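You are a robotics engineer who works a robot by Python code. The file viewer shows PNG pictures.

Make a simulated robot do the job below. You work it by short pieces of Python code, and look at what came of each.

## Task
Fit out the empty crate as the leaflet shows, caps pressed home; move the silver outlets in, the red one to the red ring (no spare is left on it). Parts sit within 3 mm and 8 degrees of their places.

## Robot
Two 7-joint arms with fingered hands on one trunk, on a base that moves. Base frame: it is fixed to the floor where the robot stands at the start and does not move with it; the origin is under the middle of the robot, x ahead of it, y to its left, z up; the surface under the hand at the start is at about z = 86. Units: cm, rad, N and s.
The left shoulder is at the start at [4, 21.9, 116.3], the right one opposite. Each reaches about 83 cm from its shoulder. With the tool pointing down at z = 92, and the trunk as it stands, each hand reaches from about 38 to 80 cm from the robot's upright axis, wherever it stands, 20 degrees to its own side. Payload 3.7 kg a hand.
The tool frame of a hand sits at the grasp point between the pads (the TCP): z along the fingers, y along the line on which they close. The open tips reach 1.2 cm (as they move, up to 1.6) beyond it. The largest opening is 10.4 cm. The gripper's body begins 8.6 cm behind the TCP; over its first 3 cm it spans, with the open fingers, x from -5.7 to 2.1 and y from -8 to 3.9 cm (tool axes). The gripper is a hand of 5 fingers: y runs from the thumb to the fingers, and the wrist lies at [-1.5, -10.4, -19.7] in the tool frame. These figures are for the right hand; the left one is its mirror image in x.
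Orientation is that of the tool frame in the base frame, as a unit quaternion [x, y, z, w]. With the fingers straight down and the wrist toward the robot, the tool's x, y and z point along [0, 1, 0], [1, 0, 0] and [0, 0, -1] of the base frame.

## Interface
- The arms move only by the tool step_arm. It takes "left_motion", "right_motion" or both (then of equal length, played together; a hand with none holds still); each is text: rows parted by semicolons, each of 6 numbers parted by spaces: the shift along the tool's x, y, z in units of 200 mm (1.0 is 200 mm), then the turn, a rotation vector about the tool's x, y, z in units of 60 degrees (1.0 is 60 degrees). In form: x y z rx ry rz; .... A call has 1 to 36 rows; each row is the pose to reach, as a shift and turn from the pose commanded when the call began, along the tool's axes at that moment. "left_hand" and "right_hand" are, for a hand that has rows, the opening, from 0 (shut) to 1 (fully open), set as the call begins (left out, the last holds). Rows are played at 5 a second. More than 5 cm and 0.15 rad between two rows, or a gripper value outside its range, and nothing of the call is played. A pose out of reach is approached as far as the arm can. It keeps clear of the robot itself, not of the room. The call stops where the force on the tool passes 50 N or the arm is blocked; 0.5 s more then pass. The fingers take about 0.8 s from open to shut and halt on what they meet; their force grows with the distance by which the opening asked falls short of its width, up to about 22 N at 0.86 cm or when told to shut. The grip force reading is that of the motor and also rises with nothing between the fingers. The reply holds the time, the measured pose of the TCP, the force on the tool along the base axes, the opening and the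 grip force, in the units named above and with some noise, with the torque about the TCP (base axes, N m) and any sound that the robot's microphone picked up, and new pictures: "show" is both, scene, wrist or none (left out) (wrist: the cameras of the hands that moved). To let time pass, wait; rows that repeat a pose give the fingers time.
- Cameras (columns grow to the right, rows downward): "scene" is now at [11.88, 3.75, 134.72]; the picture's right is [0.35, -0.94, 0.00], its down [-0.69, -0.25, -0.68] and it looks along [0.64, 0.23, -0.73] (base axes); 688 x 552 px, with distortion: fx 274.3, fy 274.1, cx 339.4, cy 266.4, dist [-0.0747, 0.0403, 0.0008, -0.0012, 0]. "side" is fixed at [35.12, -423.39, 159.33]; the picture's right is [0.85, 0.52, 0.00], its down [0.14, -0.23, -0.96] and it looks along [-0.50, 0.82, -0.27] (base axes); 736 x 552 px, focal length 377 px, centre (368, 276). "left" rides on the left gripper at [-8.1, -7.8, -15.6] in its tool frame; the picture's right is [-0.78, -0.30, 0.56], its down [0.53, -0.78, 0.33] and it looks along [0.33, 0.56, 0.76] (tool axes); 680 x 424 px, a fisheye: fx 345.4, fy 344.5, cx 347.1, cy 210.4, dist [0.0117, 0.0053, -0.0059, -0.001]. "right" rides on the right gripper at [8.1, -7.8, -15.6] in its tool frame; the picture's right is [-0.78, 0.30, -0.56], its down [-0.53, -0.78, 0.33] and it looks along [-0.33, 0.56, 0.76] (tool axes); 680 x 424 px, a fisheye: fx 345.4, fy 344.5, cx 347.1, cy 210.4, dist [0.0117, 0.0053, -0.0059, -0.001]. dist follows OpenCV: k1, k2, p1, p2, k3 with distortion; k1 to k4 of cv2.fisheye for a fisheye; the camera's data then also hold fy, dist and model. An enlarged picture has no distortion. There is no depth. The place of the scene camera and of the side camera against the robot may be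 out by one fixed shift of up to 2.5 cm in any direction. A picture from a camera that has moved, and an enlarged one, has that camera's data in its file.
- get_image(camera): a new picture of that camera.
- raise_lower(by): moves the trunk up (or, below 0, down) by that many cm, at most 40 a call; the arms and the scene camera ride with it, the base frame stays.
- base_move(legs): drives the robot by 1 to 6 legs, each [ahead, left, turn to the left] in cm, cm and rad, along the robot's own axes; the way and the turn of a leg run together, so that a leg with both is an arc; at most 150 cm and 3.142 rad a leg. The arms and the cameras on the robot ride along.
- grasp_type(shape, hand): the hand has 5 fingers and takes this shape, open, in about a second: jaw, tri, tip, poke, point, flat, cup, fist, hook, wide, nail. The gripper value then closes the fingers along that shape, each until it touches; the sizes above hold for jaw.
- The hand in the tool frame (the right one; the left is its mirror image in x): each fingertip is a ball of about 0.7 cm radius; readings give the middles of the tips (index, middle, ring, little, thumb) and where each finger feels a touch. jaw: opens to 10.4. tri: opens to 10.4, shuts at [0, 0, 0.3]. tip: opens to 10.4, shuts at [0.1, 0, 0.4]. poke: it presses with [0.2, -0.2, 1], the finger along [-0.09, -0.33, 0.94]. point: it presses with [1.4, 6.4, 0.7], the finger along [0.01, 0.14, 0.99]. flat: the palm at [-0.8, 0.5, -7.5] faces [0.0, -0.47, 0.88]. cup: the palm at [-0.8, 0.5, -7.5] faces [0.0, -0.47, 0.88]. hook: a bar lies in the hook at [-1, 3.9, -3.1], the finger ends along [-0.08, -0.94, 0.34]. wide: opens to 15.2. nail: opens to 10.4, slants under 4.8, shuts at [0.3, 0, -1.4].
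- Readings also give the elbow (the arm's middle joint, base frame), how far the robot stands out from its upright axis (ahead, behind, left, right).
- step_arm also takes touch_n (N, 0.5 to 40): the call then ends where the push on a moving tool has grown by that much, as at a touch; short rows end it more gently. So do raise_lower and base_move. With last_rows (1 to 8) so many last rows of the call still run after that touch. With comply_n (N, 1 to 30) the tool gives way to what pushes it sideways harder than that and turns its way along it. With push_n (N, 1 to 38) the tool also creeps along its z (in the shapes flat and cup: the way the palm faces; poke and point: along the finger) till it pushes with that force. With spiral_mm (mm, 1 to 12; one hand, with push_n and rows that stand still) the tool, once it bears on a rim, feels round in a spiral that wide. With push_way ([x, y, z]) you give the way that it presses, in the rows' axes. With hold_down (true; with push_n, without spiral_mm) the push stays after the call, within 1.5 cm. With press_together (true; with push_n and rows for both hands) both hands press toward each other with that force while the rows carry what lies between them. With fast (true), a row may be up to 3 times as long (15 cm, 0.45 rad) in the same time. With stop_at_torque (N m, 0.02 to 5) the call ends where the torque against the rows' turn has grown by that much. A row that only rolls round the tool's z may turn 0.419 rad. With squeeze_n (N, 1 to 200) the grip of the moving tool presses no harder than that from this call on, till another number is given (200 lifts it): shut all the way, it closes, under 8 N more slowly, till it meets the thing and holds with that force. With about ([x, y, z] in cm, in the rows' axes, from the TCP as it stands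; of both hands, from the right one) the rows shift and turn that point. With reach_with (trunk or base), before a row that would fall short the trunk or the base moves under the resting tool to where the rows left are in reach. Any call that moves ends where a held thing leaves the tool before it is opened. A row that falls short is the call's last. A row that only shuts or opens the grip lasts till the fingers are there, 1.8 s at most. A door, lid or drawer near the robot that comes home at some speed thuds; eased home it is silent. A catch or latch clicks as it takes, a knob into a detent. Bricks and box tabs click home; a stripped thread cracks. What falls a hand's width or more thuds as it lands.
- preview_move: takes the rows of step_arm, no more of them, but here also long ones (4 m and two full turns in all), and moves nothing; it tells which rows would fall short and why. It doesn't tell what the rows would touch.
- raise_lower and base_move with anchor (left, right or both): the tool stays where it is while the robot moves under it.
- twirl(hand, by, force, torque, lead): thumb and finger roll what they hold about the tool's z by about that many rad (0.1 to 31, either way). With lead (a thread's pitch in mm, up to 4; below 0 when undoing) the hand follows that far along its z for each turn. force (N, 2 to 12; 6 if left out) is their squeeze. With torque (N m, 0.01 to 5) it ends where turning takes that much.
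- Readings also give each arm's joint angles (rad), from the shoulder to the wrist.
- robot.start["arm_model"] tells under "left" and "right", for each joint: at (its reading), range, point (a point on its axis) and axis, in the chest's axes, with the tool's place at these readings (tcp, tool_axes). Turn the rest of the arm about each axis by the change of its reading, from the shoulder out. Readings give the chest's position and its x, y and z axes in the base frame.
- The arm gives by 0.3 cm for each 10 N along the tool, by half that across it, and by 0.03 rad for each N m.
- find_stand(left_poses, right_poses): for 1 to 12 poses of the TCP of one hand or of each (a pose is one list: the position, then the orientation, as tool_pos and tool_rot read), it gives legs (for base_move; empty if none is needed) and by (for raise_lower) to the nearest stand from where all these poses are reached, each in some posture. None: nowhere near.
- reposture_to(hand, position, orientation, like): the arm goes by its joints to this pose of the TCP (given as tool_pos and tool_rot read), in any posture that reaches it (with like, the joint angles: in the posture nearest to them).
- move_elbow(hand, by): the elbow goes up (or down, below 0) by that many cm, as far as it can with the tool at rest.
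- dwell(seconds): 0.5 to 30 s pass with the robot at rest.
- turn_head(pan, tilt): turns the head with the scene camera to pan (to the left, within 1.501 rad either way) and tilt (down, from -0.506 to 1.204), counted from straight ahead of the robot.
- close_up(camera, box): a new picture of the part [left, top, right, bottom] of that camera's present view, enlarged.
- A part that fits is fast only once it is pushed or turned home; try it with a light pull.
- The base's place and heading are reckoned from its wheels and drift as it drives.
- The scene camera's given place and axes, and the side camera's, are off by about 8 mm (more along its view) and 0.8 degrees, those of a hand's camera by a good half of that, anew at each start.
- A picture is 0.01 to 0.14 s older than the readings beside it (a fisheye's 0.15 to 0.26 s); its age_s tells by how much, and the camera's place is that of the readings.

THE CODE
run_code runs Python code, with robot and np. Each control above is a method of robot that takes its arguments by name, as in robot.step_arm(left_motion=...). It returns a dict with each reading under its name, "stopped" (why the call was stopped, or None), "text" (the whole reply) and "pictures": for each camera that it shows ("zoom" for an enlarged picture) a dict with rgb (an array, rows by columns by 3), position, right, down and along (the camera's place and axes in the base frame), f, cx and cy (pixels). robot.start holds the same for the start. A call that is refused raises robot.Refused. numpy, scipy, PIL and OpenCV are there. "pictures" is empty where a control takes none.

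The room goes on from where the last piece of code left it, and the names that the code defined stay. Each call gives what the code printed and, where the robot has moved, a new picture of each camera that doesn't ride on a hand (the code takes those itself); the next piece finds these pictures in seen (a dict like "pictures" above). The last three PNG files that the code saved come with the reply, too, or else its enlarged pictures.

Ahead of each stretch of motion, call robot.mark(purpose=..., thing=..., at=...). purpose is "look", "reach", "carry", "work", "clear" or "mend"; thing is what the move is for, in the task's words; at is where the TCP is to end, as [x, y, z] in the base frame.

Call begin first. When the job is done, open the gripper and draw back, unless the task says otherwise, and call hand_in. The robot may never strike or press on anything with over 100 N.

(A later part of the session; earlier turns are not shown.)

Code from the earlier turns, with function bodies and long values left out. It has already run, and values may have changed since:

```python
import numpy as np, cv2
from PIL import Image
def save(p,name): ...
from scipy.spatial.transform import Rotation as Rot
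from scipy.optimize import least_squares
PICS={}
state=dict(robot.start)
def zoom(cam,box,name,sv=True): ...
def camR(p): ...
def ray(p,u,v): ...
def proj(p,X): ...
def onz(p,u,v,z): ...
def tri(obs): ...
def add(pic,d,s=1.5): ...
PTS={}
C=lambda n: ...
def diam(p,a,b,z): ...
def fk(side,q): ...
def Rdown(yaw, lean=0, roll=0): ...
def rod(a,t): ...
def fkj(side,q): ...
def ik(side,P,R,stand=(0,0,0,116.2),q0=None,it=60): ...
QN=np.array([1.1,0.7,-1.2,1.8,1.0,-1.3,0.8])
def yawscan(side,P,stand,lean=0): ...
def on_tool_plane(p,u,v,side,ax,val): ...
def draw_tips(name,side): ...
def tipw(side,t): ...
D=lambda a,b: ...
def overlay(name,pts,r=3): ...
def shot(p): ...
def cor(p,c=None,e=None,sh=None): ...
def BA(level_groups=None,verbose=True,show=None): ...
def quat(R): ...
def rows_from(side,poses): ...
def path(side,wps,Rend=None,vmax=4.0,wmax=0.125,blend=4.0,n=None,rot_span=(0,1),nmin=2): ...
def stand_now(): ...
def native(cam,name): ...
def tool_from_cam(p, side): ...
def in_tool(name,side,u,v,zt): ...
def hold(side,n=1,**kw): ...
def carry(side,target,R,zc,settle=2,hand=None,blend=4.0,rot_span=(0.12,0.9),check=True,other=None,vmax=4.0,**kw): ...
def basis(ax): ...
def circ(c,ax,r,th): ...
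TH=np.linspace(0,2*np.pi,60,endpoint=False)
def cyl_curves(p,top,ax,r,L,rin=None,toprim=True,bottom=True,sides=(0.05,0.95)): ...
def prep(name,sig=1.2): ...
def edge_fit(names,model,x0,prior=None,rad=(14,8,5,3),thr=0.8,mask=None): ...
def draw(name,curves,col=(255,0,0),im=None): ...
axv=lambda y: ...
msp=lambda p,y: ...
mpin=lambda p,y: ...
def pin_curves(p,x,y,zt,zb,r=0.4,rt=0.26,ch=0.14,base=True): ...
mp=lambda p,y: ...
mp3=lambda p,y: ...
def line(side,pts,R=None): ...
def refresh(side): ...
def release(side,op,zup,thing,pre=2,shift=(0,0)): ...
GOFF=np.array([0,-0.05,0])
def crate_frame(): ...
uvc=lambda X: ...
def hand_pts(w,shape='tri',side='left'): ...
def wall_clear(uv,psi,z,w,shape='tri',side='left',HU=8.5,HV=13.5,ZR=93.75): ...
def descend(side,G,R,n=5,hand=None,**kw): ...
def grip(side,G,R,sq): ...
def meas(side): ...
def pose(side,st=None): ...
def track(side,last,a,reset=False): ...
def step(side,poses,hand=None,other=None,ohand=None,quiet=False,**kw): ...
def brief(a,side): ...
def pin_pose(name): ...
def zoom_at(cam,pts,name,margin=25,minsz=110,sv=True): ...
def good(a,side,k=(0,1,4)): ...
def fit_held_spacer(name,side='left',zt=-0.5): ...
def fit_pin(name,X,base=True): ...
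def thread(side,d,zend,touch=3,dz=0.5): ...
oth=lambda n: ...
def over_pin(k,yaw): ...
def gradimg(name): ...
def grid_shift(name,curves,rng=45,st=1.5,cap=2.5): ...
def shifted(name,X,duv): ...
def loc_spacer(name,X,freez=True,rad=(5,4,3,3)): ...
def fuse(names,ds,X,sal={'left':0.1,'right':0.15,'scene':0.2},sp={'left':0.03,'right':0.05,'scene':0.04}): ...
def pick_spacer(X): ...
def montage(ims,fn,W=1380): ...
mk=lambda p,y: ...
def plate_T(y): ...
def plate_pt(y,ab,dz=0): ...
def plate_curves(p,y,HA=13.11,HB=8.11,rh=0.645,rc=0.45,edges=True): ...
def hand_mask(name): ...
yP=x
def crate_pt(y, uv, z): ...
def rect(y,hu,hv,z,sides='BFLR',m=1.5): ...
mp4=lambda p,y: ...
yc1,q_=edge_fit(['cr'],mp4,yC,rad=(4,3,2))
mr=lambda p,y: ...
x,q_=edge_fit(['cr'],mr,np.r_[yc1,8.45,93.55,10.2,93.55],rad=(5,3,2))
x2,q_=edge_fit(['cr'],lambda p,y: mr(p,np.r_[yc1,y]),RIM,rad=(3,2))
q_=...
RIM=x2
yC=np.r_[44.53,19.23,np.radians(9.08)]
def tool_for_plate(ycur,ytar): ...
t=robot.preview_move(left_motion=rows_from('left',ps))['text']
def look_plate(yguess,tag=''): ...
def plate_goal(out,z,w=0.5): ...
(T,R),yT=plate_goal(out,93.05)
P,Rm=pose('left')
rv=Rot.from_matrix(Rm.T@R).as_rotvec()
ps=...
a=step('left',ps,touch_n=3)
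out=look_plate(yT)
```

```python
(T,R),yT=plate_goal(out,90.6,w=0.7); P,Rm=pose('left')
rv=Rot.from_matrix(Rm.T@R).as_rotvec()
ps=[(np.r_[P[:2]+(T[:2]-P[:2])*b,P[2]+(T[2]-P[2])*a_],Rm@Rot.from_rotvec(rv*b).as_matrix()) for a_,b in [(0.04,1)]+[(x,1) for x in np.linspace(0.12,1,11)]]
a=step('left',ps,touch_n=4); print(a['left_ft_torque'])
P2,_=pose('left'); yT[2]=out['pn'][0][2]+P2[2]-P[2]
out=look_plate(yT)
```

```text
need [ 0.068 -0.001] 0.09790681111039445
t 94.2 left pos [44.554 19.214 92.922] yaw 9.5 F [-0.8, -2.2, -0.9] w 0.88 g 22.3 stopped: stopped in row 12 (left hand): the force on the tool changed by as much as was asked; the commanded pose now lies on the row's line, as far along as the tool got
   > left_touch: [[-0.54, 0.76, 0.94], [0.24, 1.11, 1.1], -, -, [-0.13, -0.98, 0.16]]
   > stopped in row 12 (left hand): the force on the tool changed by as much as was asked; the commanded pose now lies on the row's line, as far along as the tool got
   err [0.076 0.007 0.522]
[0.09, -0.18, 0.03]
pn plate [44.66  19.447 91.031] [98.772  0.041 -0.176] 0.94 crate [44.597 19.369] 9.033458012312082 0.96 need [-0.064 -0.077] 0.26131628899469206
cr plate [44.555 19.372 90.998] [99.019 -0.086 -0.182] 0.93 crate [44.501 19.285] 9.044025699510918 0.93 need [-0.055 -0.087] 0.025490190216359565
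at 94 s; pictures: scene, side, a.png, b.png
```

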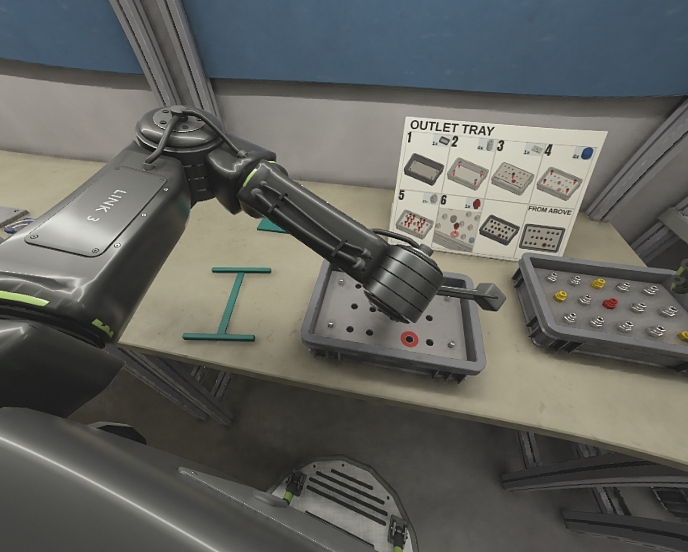

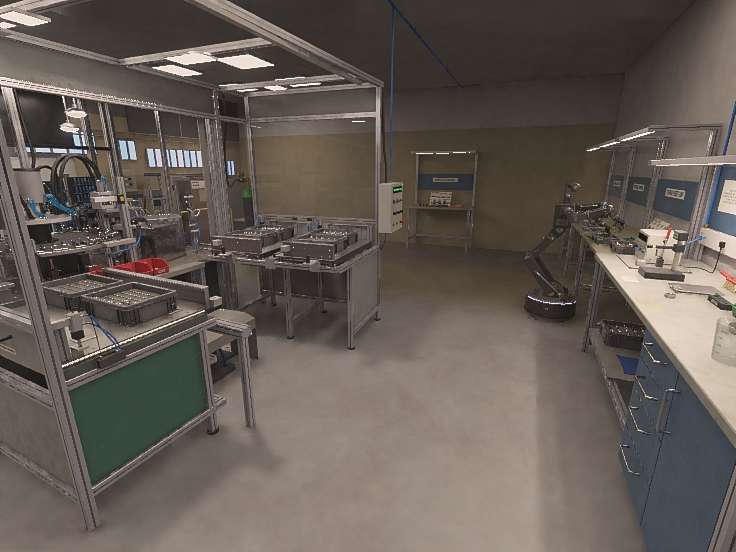

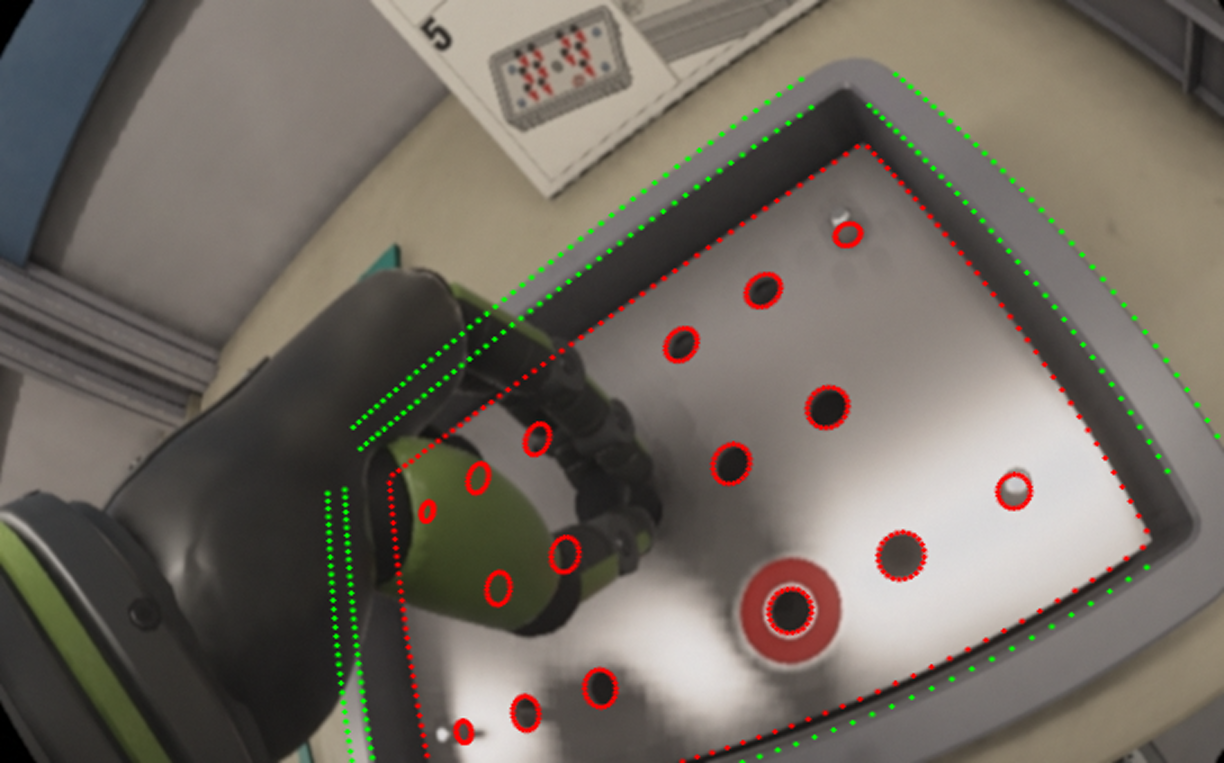

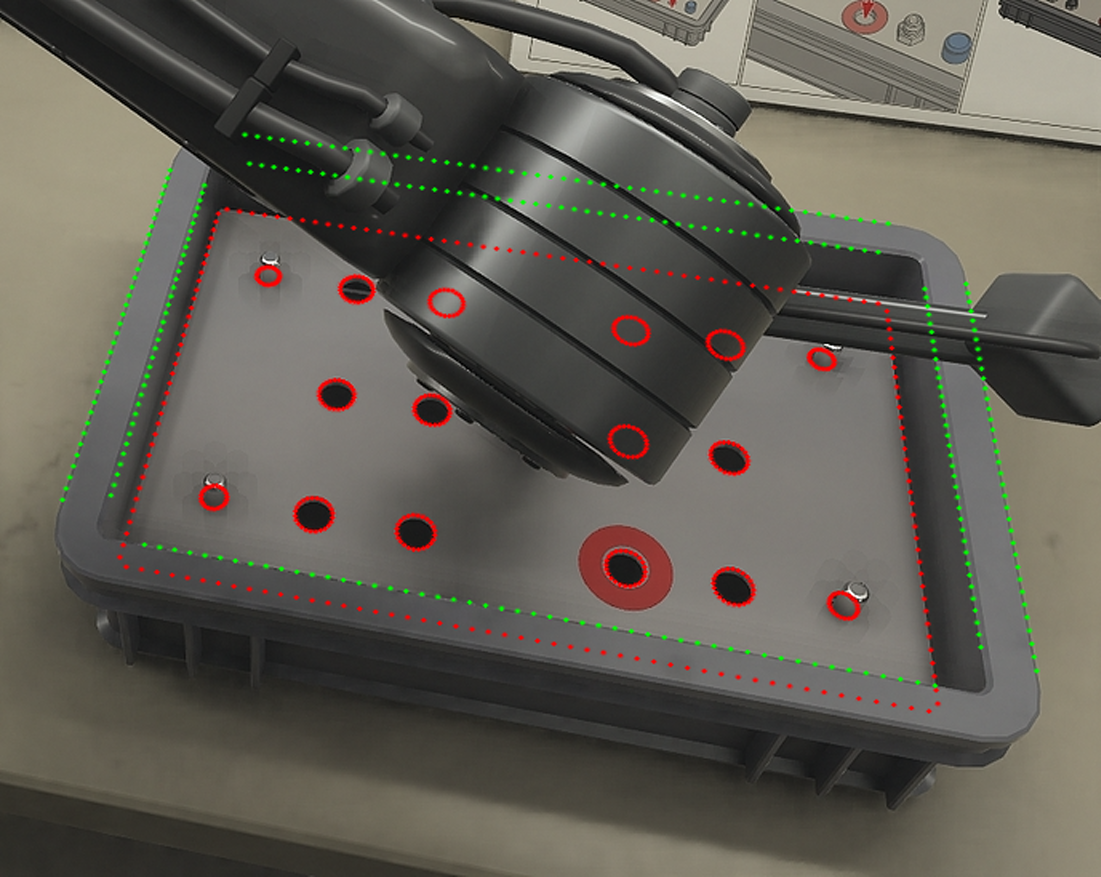

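```python
a=release('left',0.30,96.5,'plate',pre=2)
R=Rdown(-15); H=PTS['c2']+[0,0,2.9]-R@GOFF
robot.mark(purpose='reach',thing='cap',at=[70.0,51.8,88.3])
a=carry('left',H,R,97.0,rot_span=(0,0.95),blend=5)
zoom_at('left',[PTS['c2'],PTS['c2']-[0,0,1.6]],'g1',margin=45,sv=True)
zoom_at('scene',list(crate_pt(yC,[(10.5,15.5),(10.5,-15.5),(-10.5,15.5),(-10.5,-15.5)],94)),'cr',margin=3,sv=False)
x,q_=edge_fit(['cr'],lambda p,y: plate_curves(p,y,edges=False)[:12],np.r_[yC[:2],91.0,yC[2]+np.pi/2,0,0],rad=(5,3,2)); print(x[:3],np.degrees(x[3:]),q_); yPL=x
y_,q2=edge_fit(['cr'],lambda p,y: mr(p,np.r_[y,RIM]),yC,rad=(4,3,2)); print(y_[:2],np.degrees(y_[2]))
save(PICS['cr'],'b.png')
for yw in(-35,-42,-50):
    print(yw,ik('left',PTS['c1']+[0,0,-0.3],Rdown(yw),stand_now(),QN)[:2])
```

```text
t 96.2 left pos [44.512 19.161 96.484] yaw 9.5 F [0.2, 0.3, -0.3] w 3.12 g 0.1 stopped: None
   err [-0.083 -0.107 -0.032]
t 100.1 left pos [70.047 51.785 91.464] yaw -15.0 F [-0.2, -0.3, -0.2] w 3.12 g 0.1 stopped: None
   > left_mean force: [0.23, -0.06, -0.07]
   err [-0.055  0.048 -0.194]
[44.587 19.376 91.004] [98.995 -0.106 -0.098] 1.0
[44.53 19.27] 9.086934423350952
-35 (array([ 1.242,  0.699, -1.026,  0.645,  1.63 , -1.099, -0.848]), np.float64(0.019986799803557446))
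-42 (array([ 1.292,  0.623, -1.014,  0.456,  1.684, -1.185, -1.077]), np.float64(0.029760182346538905))
-50 (array([ 1.367,  0.516, -1.008,  0.192,  1.715, -1.28 , -1.346]), np.float64(1.8066168942910013))
at 100 s; pictures: scene, side, g1.png, b.png
```

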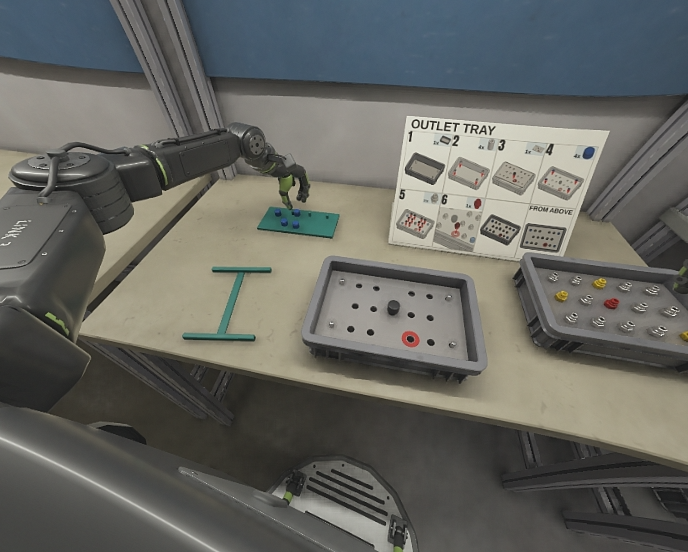

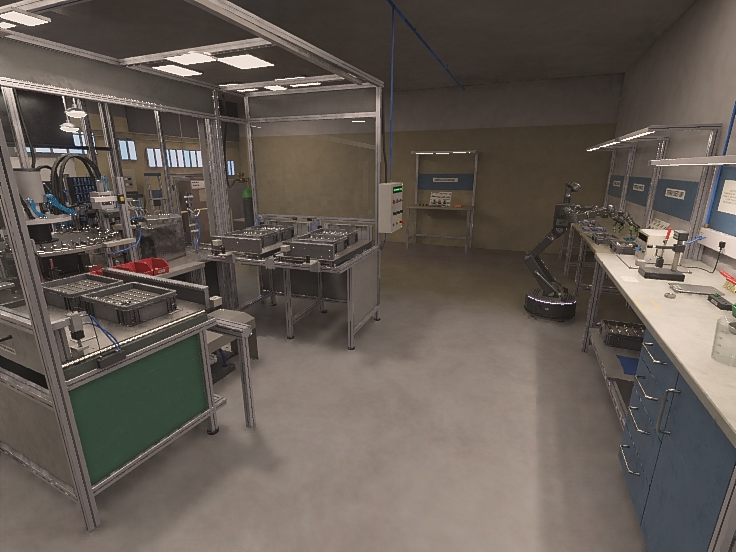

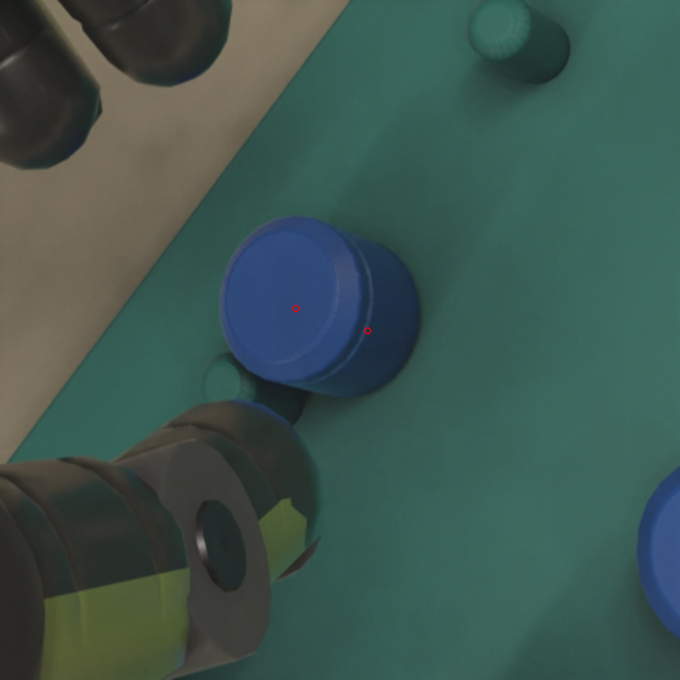

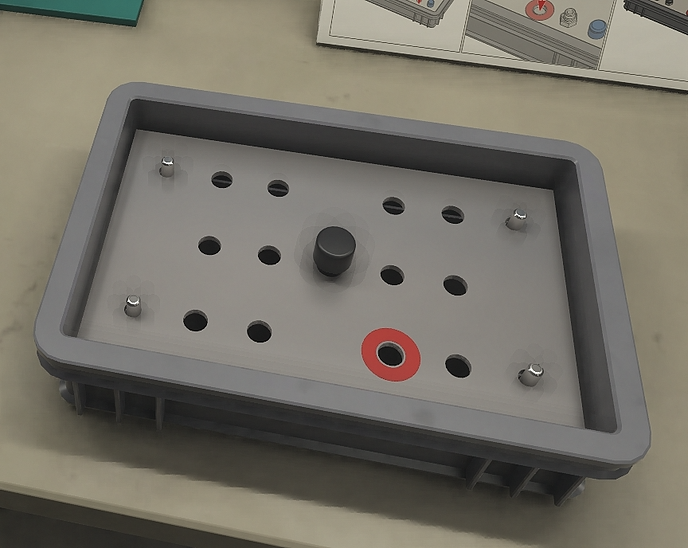

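```python
CAPD=[0.92,0.7,0.2,1.55]
def cap_curves(p,top,ax=(0,0,1),D_=None):
    r,rt,ch,L=CAPD if D_ is None else D_; ax=np.array(ax,float); ax/=np.linalg.norm(ax); top=np.array(top,float)
    c=cyl_curves(p,top-ax*ch,ax,r,L-ch,toprim=False,sides=(0.1,0.9))
    a,b,_=basis(ax); d=p['position']-top; t0=np.arctan2(d@b,d@a)
    return [circ(top-ax*ch,ax,r,t0+np.pi+np.linspace(-1.45,1.45,36)),circ(top,ax,rt,t0+np.linspace(-1.8,1.8,30))]+c
for nm,uv,z in [('g1',(283,294),88.62+0.1),('g6',(66,464),88.61),('l2_tray',(338.5,450),88.75),('g3',(577,210),88.7),('s1_tray',(323,274.5),88.62)]:
    X=onz(C(nm),*uv,z); x,q_=edge_fit([nm],lambda p,y: cap_curves(p,[y[0],y[1],z],D_=y[2:]),np.r_[X[:2],CAPD],rad=(7,4,3,3),thr=0.4); print(nm,x,q_)
    if nm=='g1': Image.fromarray(draw(nm,cap_curves(C(nm),[x[0],x[1],z],D_=x[2:]))).save('a.png')
```

```text
g1 [70.216 51.813  0.893  0.715  0.181  1.545] 0.9861111111111112
g6 [70.191 51.69   0.894  0.717  0.212  1.559] 0.9444444444444444
l2_tray [65.119 49.75   0.877  0.689  0.131  1.539] 0.9652777777777778
g3 [64.917 53.147  0.889  0.674  0.292  1.472] 0.78125
s1_tray [64.906 49.646  0.875  0.876 -0.017  1.365] 0.9722222222222222
at 100 s; pictures: a.png
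```

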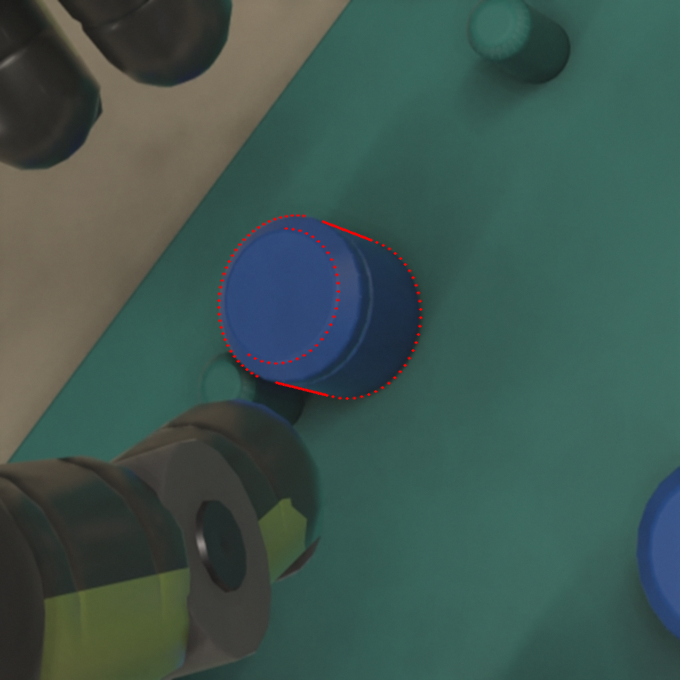

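```python
CAPD=[0.893,0.715,0.19,1.55]
def loc_cap(name,X,sz=0.15):
    m=lambda p,y: cap_curves(p,y[:3])
    duv,sc=grid_shift(name,m(C(name),X)); X=shifted(name,np.array(X),duv)
    x,q_=edge_fit([name],m,X,rad=(5,4,3,3),thr=0.5,prior=lambda y:[(y[2]-X[2])/sz]); return x,q_,m(C(name),x)
def pick_cap(X):
    P,Rm=pose('left'); G=X+[0,0,-0.27]-Rm@GOFF
    a=descend('left',G,Rm,n=6,hand=0.27)
    P,Rm=pose('left'); zoom_at('left',[P+Rm@[0,0,-0.3],P+Rm@[0,0,1.3]],'g1',margin=45,sv=False)
    X2,q_,cv_=loc_cap('g1',P+Rm@[0,-0.05,-0.15],0.1); t=Rm.T@(X2-P); print('at grasp',t,q_)
    Image.fromarray(draw('g1',cv_)).save('g1.png')
    if q_<0.7 or abs(t[0])>0.4: return None
    if abs(t[0])>0.1 or abs(t[1]-GOFF[1])>0.2: step('left',[(P+Rm@[t[0],t[1]-GOFF[1],0],Rm)])
    a=hold('left',1,hand=0,squeeze_n=7); print(a['left_fingertips']); return a
def fit_held_cap(name,zt=-0.27):
    P,Rm=pose('left'); top0=P+Rm@[0,-0.03,zt]
    m=lambda p,y: cap_curves(p,[y[0],y[1],top0[2]],axv(y[2:4]))
    duv,sc=grid_shift(name,m(C(name),np.r_[top0[:2],0,0]),rng=24); X=shifted(name,top0,duv)
    x,q_=edge_fit([name],m,np.r_[X[:2],0,0],rad=(6,4,3,3),thr=0.5,prior=lambda y:y[2:4]/0.05); top=np.r_[x[:2],top0[2]]; bot=top-axv(x[2:4])*1.6
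    print('held: tool top',Rm.T@(top-P),'bot',Rm.T@(bot-P),'tilt',np.degrees(x[2:4]),round(q_,2)); return bot,m(C(name),x)
def fit_pin2(name,X):
    m=lambda p,y: pin_curves(p,y[0],y[1],92.22,91.0,0.397,0.226,base=False)+[circ([y[0],y[1],92.22],[0,0,1],0.226,TH[::3])]
    duv,sc=grid_shift(name,m(C(name),X),rng=15,st=1); X1=shifted(name,np.array(X),duv)
    x,q_=edge_fit([name],m,X1[:2],rad=(4,3,3)); print('pin',x,round(q_,2),'was',X); return np.r_[x,92.22],m(C(name),x)
def cap_over(k,yaw):
    robot.mark(purpose='carry',thing='cap',at=[float(PTS[k][0]),float(PTS[k][1]),92.4])
    a=carry('left',PTS[k]+[0,0,3.6],Rdown(yaw),98.0)
    return None if a is None else cap_look(k)
def cap_look(k):
    P,Rm=pose('left'); pts=[PTS[k],PTS[k]-[0,0,1.2],P+Rm@[0,0,-0.3]]
    zoom_at('left',pts,'h1',margin=35,sv=False); zoom_at('scene',pts,'h3',margin=20,minsz=70,sv=False)
    ims=[];ds=[]
    for n in('h1','h3'):
        bot,c1_=fit_held_cap(n); pin,c2_=fit_pin2(n,PTS[k]); print(n,'need',pin-bot); ds.append(pin-bot); ims.append(draw(n,c2_,(0,255,0),draw(n,c1_)))
    montage(ims,'a.png'); return ds
X,q_,cv_=loc_cap('g1',np.array([70.2,51.8,88.72])); print(X,q_)
a=pick_cap(X)
if a and good(a,'left'): ds=cap_over('BL',-39)
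```

```text
[70.208 51.809 88.74 ] 0.9793103448275862
t 101.6 left pos [70.248 51.798 88.493] yaw -15.0 F [-0.8, 0.1, 0.8] w 2.71 g 0.1 stopped: None
   err [-0.03   0.01   0.089]
at grasp [-0.036 -0.036  0.014] 0.9241379310344827
t 102.7 left pos [70.248 51.798 88.493] yaw -15.0 F [-0.2, 0.8, 1.2] w 0.83 g 4.5 stopped: None
   > left_mean force: [0.05, -0.16, 0.28]
   > left_touch: [[-0.45, 0.75, 0.42], [0.59, 0.91, 0.41], -, -, [0.18, -0.76, 0.41]]
[[-0.87, 1.07, 0.47], [0.98, 1.45, 0.44], [2.48, -0.7, -5.54], [3.59, -0.81, -6.23], [-0.02, -1.34, 0.48]]
t 106.4 left pos [47.829 30.384 95.813] yaw -38.9 F [-0.9, 0.5, -0.2] w 0.77 g 6.9 stopped: None
   > left_mean force: [0.18, 0.26, -0.16]
   > left_touch: [[-0.49, 0.84, 0.35], [0.61, 0.94, 0.33], -, -, [0.14, -0.68, 0.41]]
   err [0.019 0.147 0.079]
held: tool top [ 0.002  0.09  -0.27 ] bot [-0.011  0.076  1.33 ] tilt [0.757 0.009] 0.57
pin [47.778 30.471] 0.76 was [47.825 30.355 92.197]
h1 need [-0.101  0.143 -2.263]
held: tool top [ 0.062  0.111 -0.27 ] bot [0.035 0.076 1.33 ] tilt [ 1.662 -0.061] 0.68
pin [47.523 30.408] 0.8 was [47.825 30.355 92.197]
h3 need [-0.386  0.044 -2.263]
at 106 s; pictures: scene, side, g1.png, a.png
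```

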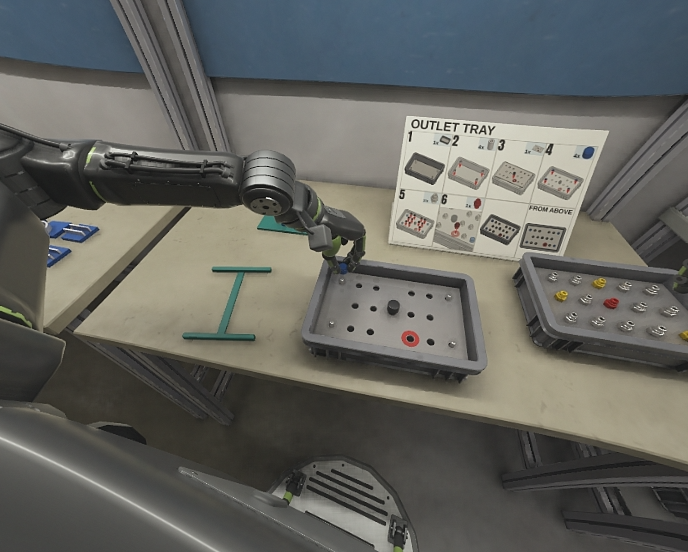

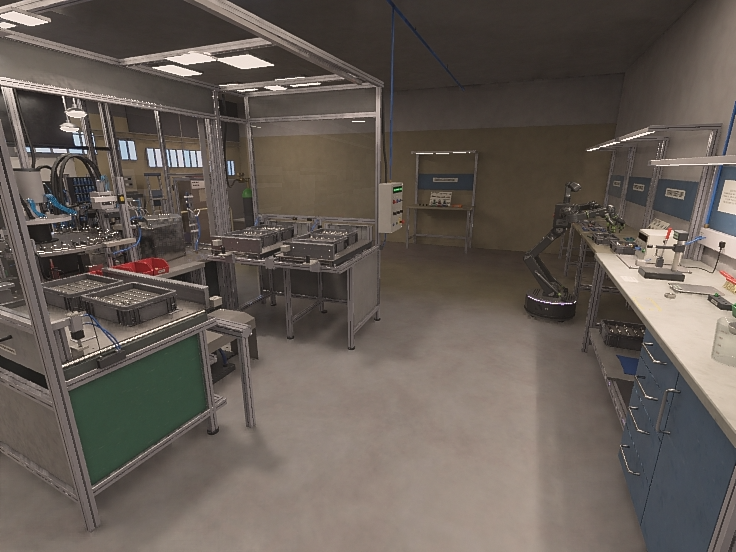

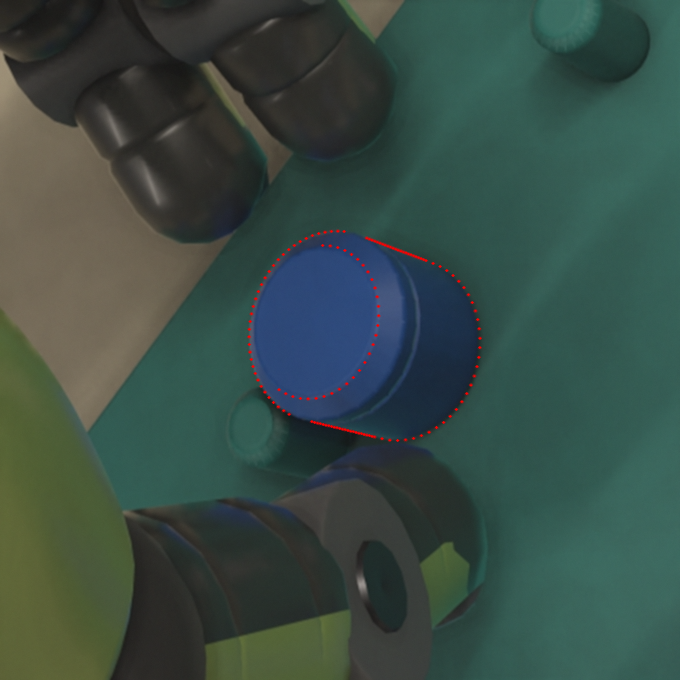

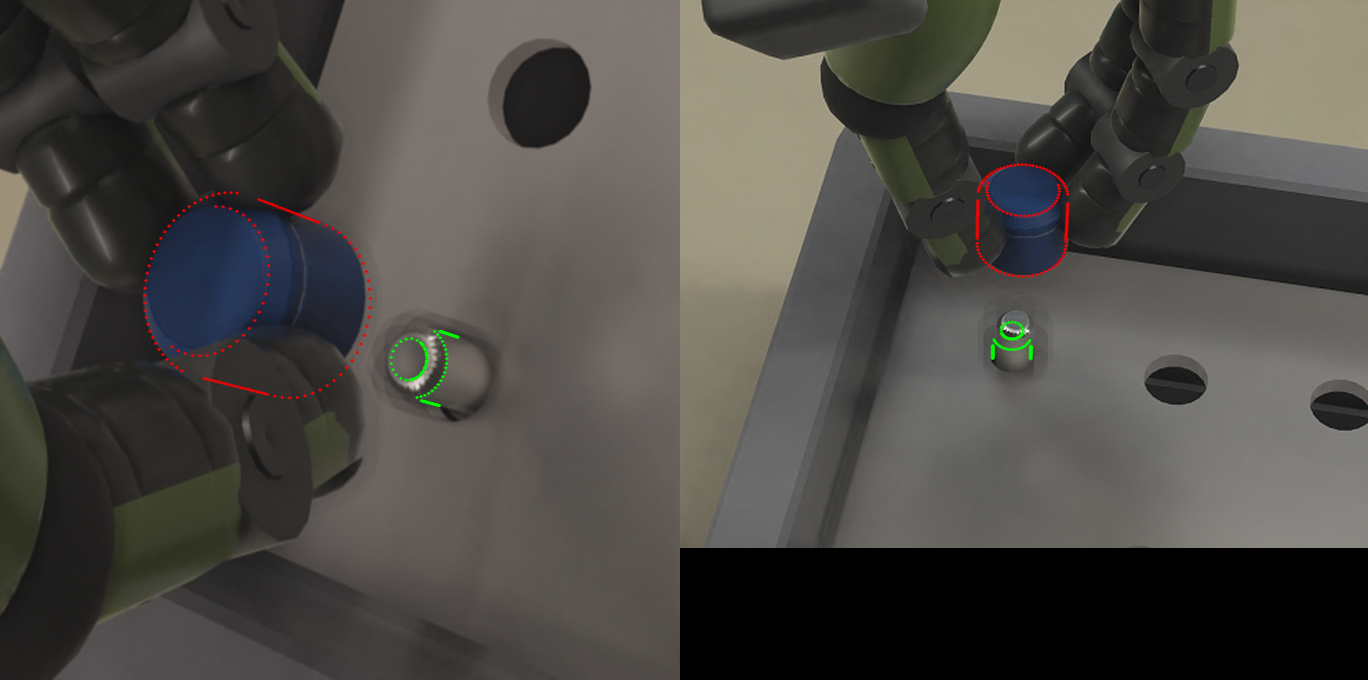

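```python
def enh(im,g=0.6): return (255*(im/255.)**g).astype(np.uint8)
A=enh(PICS['h1']['rgb'][170:450,120:520]); B=enh(PICS['h3']['rgb'][150:390,270:410])
montage([cv2.resize(A,None,fx=2.4,fy=2.4,interpolation=cv2.INTER_CUBIC),cv2.resize(B,None,fx=2.8,fy=2.8,interpolation=cv2.INTER_CUBIC)],'a.png')
```

```text
at 106 s; pictures: a.png
```

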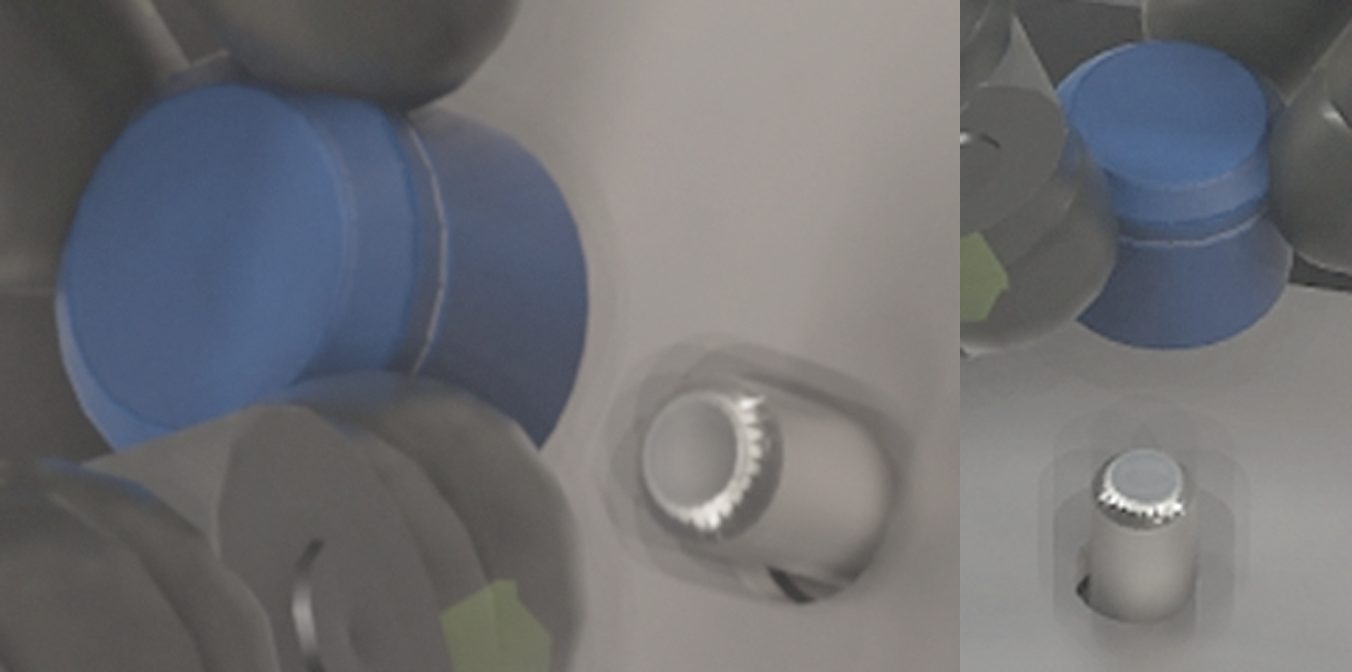

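```python
def colmask(name,kind='blue',dil=4):
    im=PICS[name]['rgb'].astype(float)
    m=(im[...,2]>im[...,0]*1.45+3)&(im[...,2]>im[...,1]*1.15)
    m=cv2.morphologyEx(m.astype(np.uint8),cv2.MORPH_OPEN,np.ones((3,3))); md=cv2.dilate(m,np.ones((2*dil+1,2*dil+1))); H,W=m.shape
    return lambda uv: md[np.clip(uv[:,1].round().astype(int),0,H-1),np.clip(uv[:,0].round().astype(int),0,W-1)]>0
def held_cap_curves(p,top,ax):
    r,rt,ch,L=CAPD; ax=ax/np.linalg.norm(ax); a,b,_=basis(ax); d=p['position']-top; t0=np.arctan2(d@b,d@a)
    return [circ(top,ax,rt,TH),circ(top-ax*L,ax,r,t0+np.linspace(-1.1,1.1,40))]
def touch_centre(side='left',r=0.88):
    t=np.array([x for x in state[side+'_touch'] if x is not None])
    return least_squares(lambda c: np.linalg.norm(t[:,:2]-c,axis=1)-r,[0,0]).x
def fit_held_cap(name,zt=-0.12,uv=None):
    P,Rm=pose('left'); top0=P+Rm@np.r_[touch_centre(),zt]
    m=lambda p,y: held_cap_curves(p,np.array([y[0],y[1],top0[2]]),axv(y[2:4]))
    duv,sc=grid_shift(name,m(C(name),np.r_[top0[:2],0,0]),rng=20); X=shifted(name,top0,duv) if uv is None else onz(C(name),*uv,top0[2])
    x,q_=edge_fit([name],m,np.r_[X[:2],0,0],rad=(6,4,3,3),thr=0.35,prior=lambda y:y[2:4]/0.1,mask={name:colmask(name)}); top=np.r_[x[:2],top0[2]]; bot=top-axv(x[2:4])*1.6
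    print('held: tool top',Rm.T@(top-P),'bot',Rm.T@(bot-P),'tilt',np.degrees(x[2:4]),round(q_,2),'touch',touch_centre()); return bot,m(C(name),x)
b1,c1_=fit_held_cap('h1'); b3,c3_=fit_held_cap('h3')
p1=onz(C('h1'),408.3,358.8,92.22); p3=onz(C('h3'),335.4,320.4,92.22); print(p1,p3,p1-b1,p3-b3)
montage([draw('h1',c1_),draw('h3',c3_)],'a.png')
```

```text
held: tool top [ 0.073  0.193 -0.12 ] bot [0.105 0.194 1.48 ] tilt [-0.673 -0.887] 0.85 touch [0.122 0.204]
held: tool top [ 0.179  0.19  -0.12 ] bot [0.164 0.199 1.48 ] tilt [0.149 0.619] 0.9 touch [0.122 0.204]
[47.78  30.472 92.22 ] [47.794 30.421 92.22 ] [-0.264  0.128 -2.113] [-0.291  0.035 -2.113]
at 106 s; pictures: a.png
```

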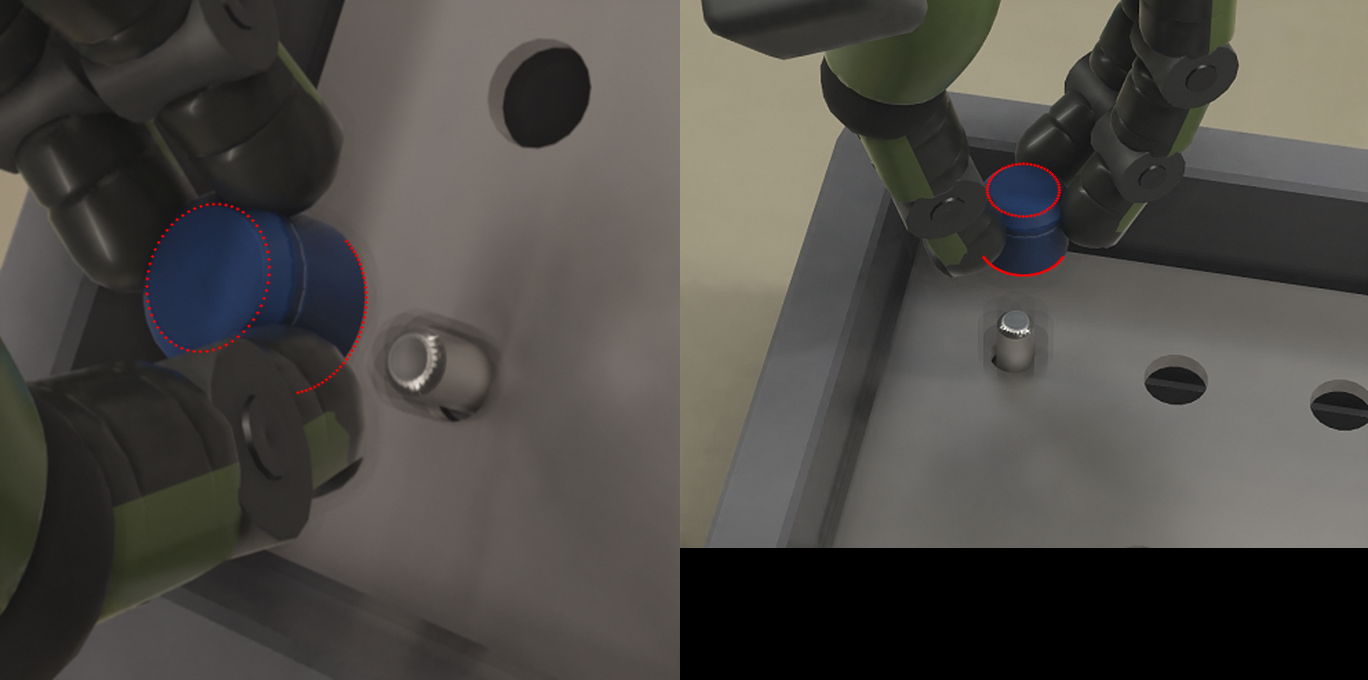

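```python
def lower(side,d,zs,touch=3,**kw):
    P,Rm=pose(side); return step(side,[(np.array([P[0]+d[0],P[1]+d[1],z]),Rm) for z in zs],touch_n=touch,**kw)
d=np.array([-0.27,0.10,0])
a=lower('left',d,[95.4,94.9,94.4,94.05,93.8,93.55,93.3,93.05,92.8,92.6,92.4],squeeze_n=12)
print(a['left_fingertips'])
pts=[PTS['BL'],PTS['BL']-[0,0,1.2]]
zoom_at('left',pts,'h1',margin=45,sv=False); zoom_at('scene',pts,'h3',margin=20,minsz=70,sv=False); montage([enh(PICS['h1']['rgb']),enh(PICS['h3']['rgb'])],'a.png')
```

```text
t 109.1 left pos [47.581 30.47  92.436] yaw -38.9 F [-0.5, -0.5, 2.2] w 0.94 g 11.9 stopped: None
   > left_touch: [[-0.54, 0.81, 0.5], [0.55, 0.94, 0.35], -, -, [0.12, -0.71, 0.32]]
   err [ 0.13  -0.085  0.216]
[[-0.75, 1.1, 0.39], [0.85, 1.2, 0.31], [2.65, -0.39, -6.54], [3.71, -0.57, -7.05], [0.02, -1.29, 0.32]]
at 109 s; pictures: scene, side, a.png
```

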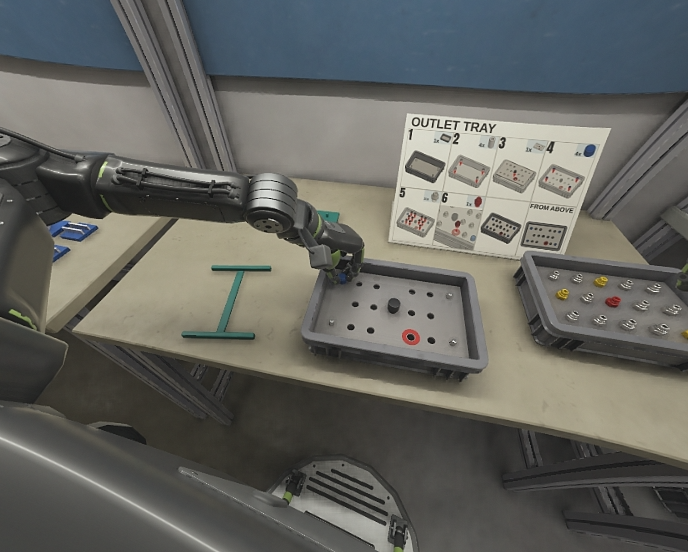

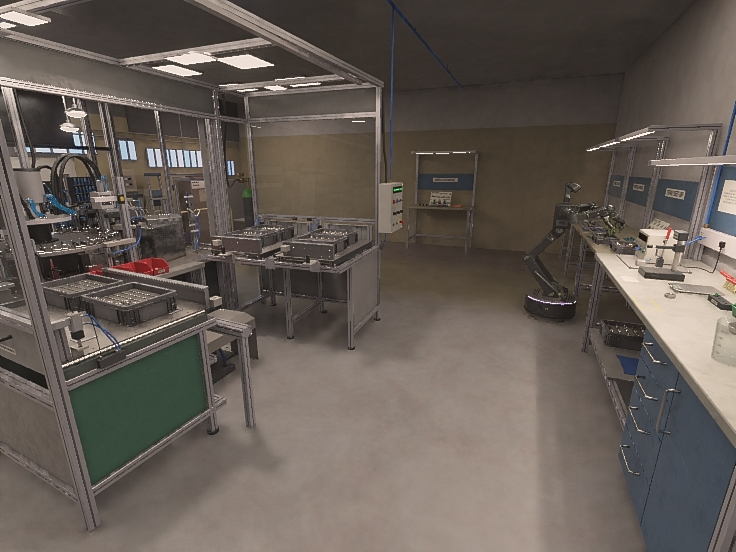

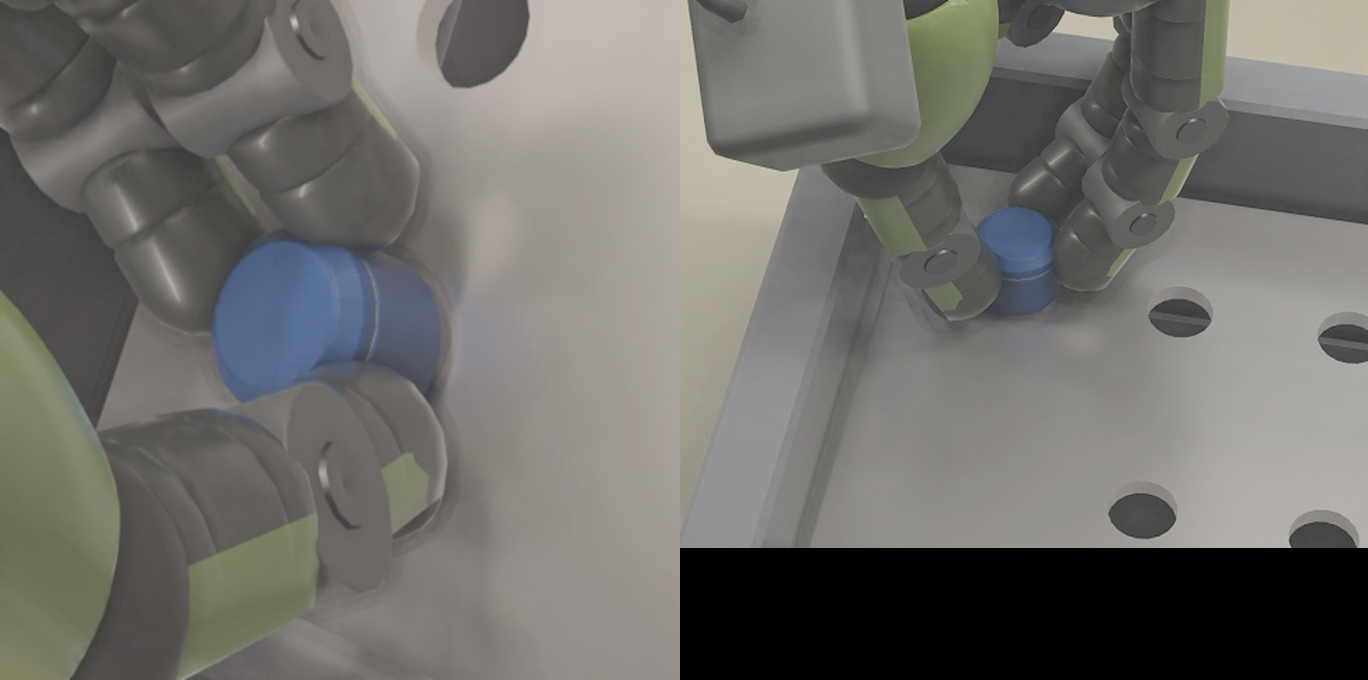

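```python
robot.mark(purpose='work',thing='cap',at=[47.6,30.45,92.3])
P,Rm=pose('left')
a=step('left',[(P,Rm)]*8,push_n=14,squeeze_n=22)
print(a['text'])
zoom_at('left',pts,'h1',margin=45,sv=False); zoom_at('scene',pts,'h3',margin=20,minsz=70,sv=False); montage([enh(PICS['h1']['rgb']),enh(PICS['h3']['rgb'])],'a.png')
```

```text
t 110.9 left pos [47.583 30.325 92.247] yaw -38.9 F [-2.9, 0.9, 13.9] w 0.77 g 21.6 stopped: None
   > left_mean force: [-1.86, 0.46, 11.23]
   > left_touch: [[-0.57, 0.6, 0.32], [0.58, 0.94, 0.7], -, -, [0.1, -0.78, 0.3]]
   > heard: snap
   err [ 0.002 -0.145 -0.189]
time: 110.9
left_tool_pos: [47.6, 30.28, 92.27]
left_tool_rot: [0.902, 0.432, 0.003, 0.003]
left_contact_force: [-2.9, 0.9, 13.9]
left_mean force: [-1.86, 0.46, 11.23]
left_ft_torque: [0.03, -0.05, 0.02]
left_grip_width: 0.77
left_grasp_force: 21.6
left_shape: tri
left_fingertips: [[-0.89, 0.91, 0.26], [0.85, 1.2, 0.31], [2.65, -0.39, -6.54], [3.71, -0.57, -7.05], [0.0, -1.18, 0.37]]
left_touch: [[-0.57, 0.6, 0.32], [0.58, 0.94, 0.7], -, -, [0.1, -0.78, 0.3]]
left_joint angles: [1.663, 0.935, -1.819, 2.126, 1.117, -0.846, 0.696]
left_elbow: [27.38, 63.83, 117.26]
right_tool_pos: [51.7, -20.03, 104.06]
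right_tool_rot: [0.5, 0.866, 0.003, 0.001]
right_contact_force: [-0.3, 0.1, -0.3]
right_mean force: [-0.01, -0.09, 0.07]
right_ft_torque: [-0.02, -0.02, 0.0]
right_grip_width: 2.36
right_grasp_force: 0.0
right_shape: tip
right_fingertips: [[-0.02, 1.97, 0.47], [-0.91, -0.39, -4.77], [-2.47, -0.65, -5.59], [-3.57, -0.71, -6.21], [0.02, -2.13, 0.34]]
right_joint angles: [1.41, 1.34, -1.121, 1.705, 1.681, -1.223, -0.168]
right_elbow: [16.3, -34.54, 115.28]
left joints allow a turn about the tool's z of: [3.491, -2.269]
trunk travel left (down, up): [-39.5, 7.7]
robot x, y, heading: [3.26, 17.85, 0.006]
stands out: [53.5, 34.8, 53.0, 58.9]
chest position: [3.41, 17.87, 115.71]
chest axes: [[1.0, 0.001, 0.0001], [-0.001, 1.0, 0.0011], [-0.0001, -0.0011, 1.0]]
head pan, tilt: [0.353, 0.824]
heard: snap
at 111 s; pictures: scene, side, a.png
```

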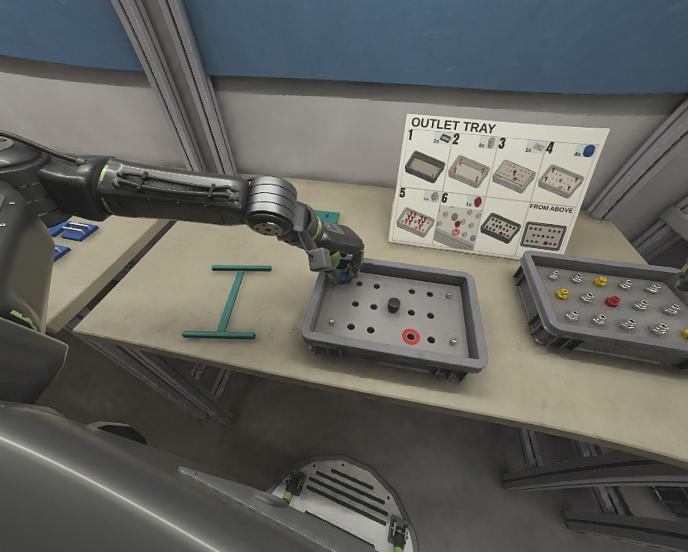

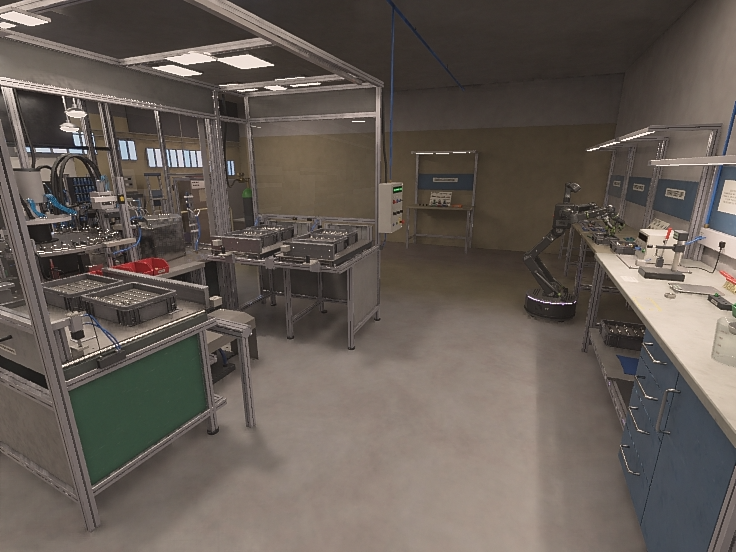

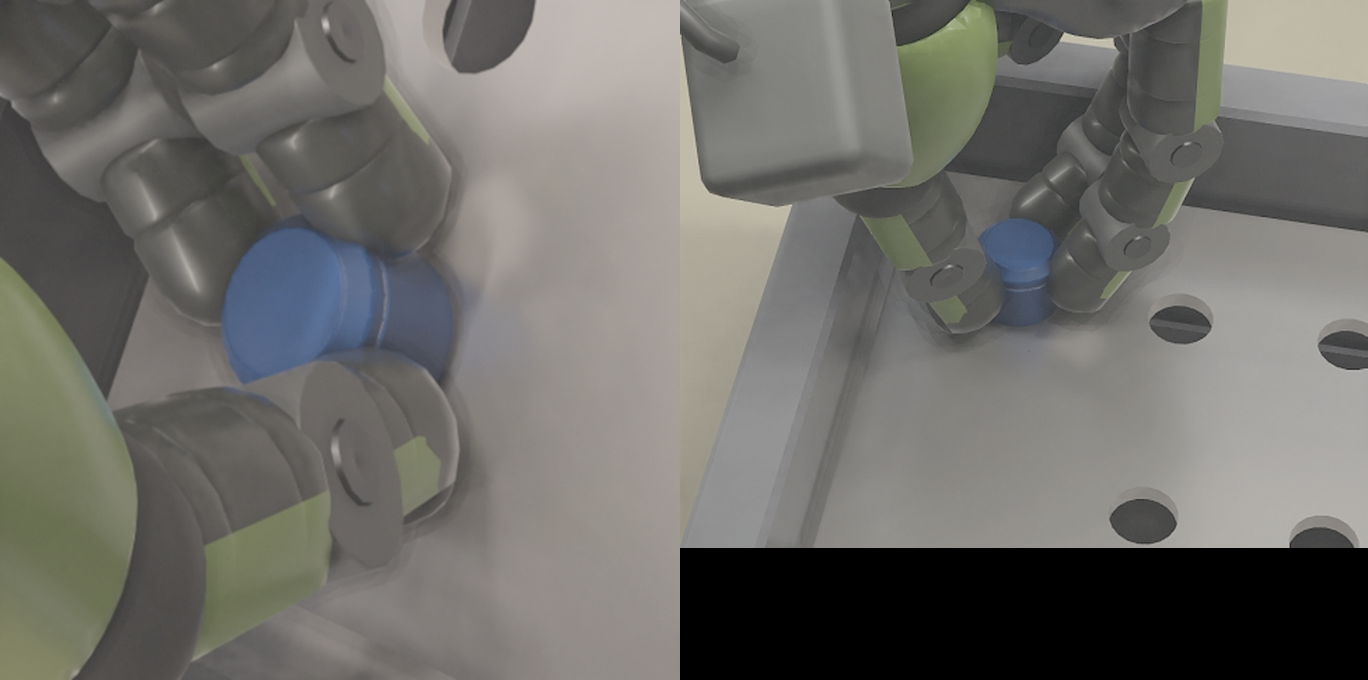

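```python
def pull_test(up=0.75):
    P,Rm=pose('left')
    a=step('left',[(P+[0,0,z],Rm) for z in (0.3,0.55,up,up,up)],hand=0,squeeze_n=2.5)
    return a
a=pull_test(); print(a['left_tool_pos'],a['left_fingertips'])
zoom_at('left',pts,'h1',margin=45,sv=False); zoom_at('scene',pts,'h3',margin=20,minsz=70,sv=False); montage([enh(PICS['h1']['rgb']),enh(PICS['h3']['rgb'])],'a.png')
```

```text
t 112.4 left pos [47.614 30.407 92.415] yaw -38.9 F [-0.9, -1.2, 2.1] w 1.0 g 2.9 stopped: None
   > left_mean force: [-0.39, -0.38, 2.32]
   > left_touch: [[-0.42, 0.79, 0.44], [0.7, 0.9, 0.36], -, -, [0.06, -0.66, 0.33]]
   err [ 0.031  0.083 -0.582]
[47.62, 30.41, 92.4] [[-0.99, 1.2, 0.35], [0.9, 1.31, 0.48], [2.56, -0.63, -6.18], [3.61, -0.75, -6.7], [0.02, -1.31, 0.33]]
at 112 s; pictures: scene, side, a.png
```

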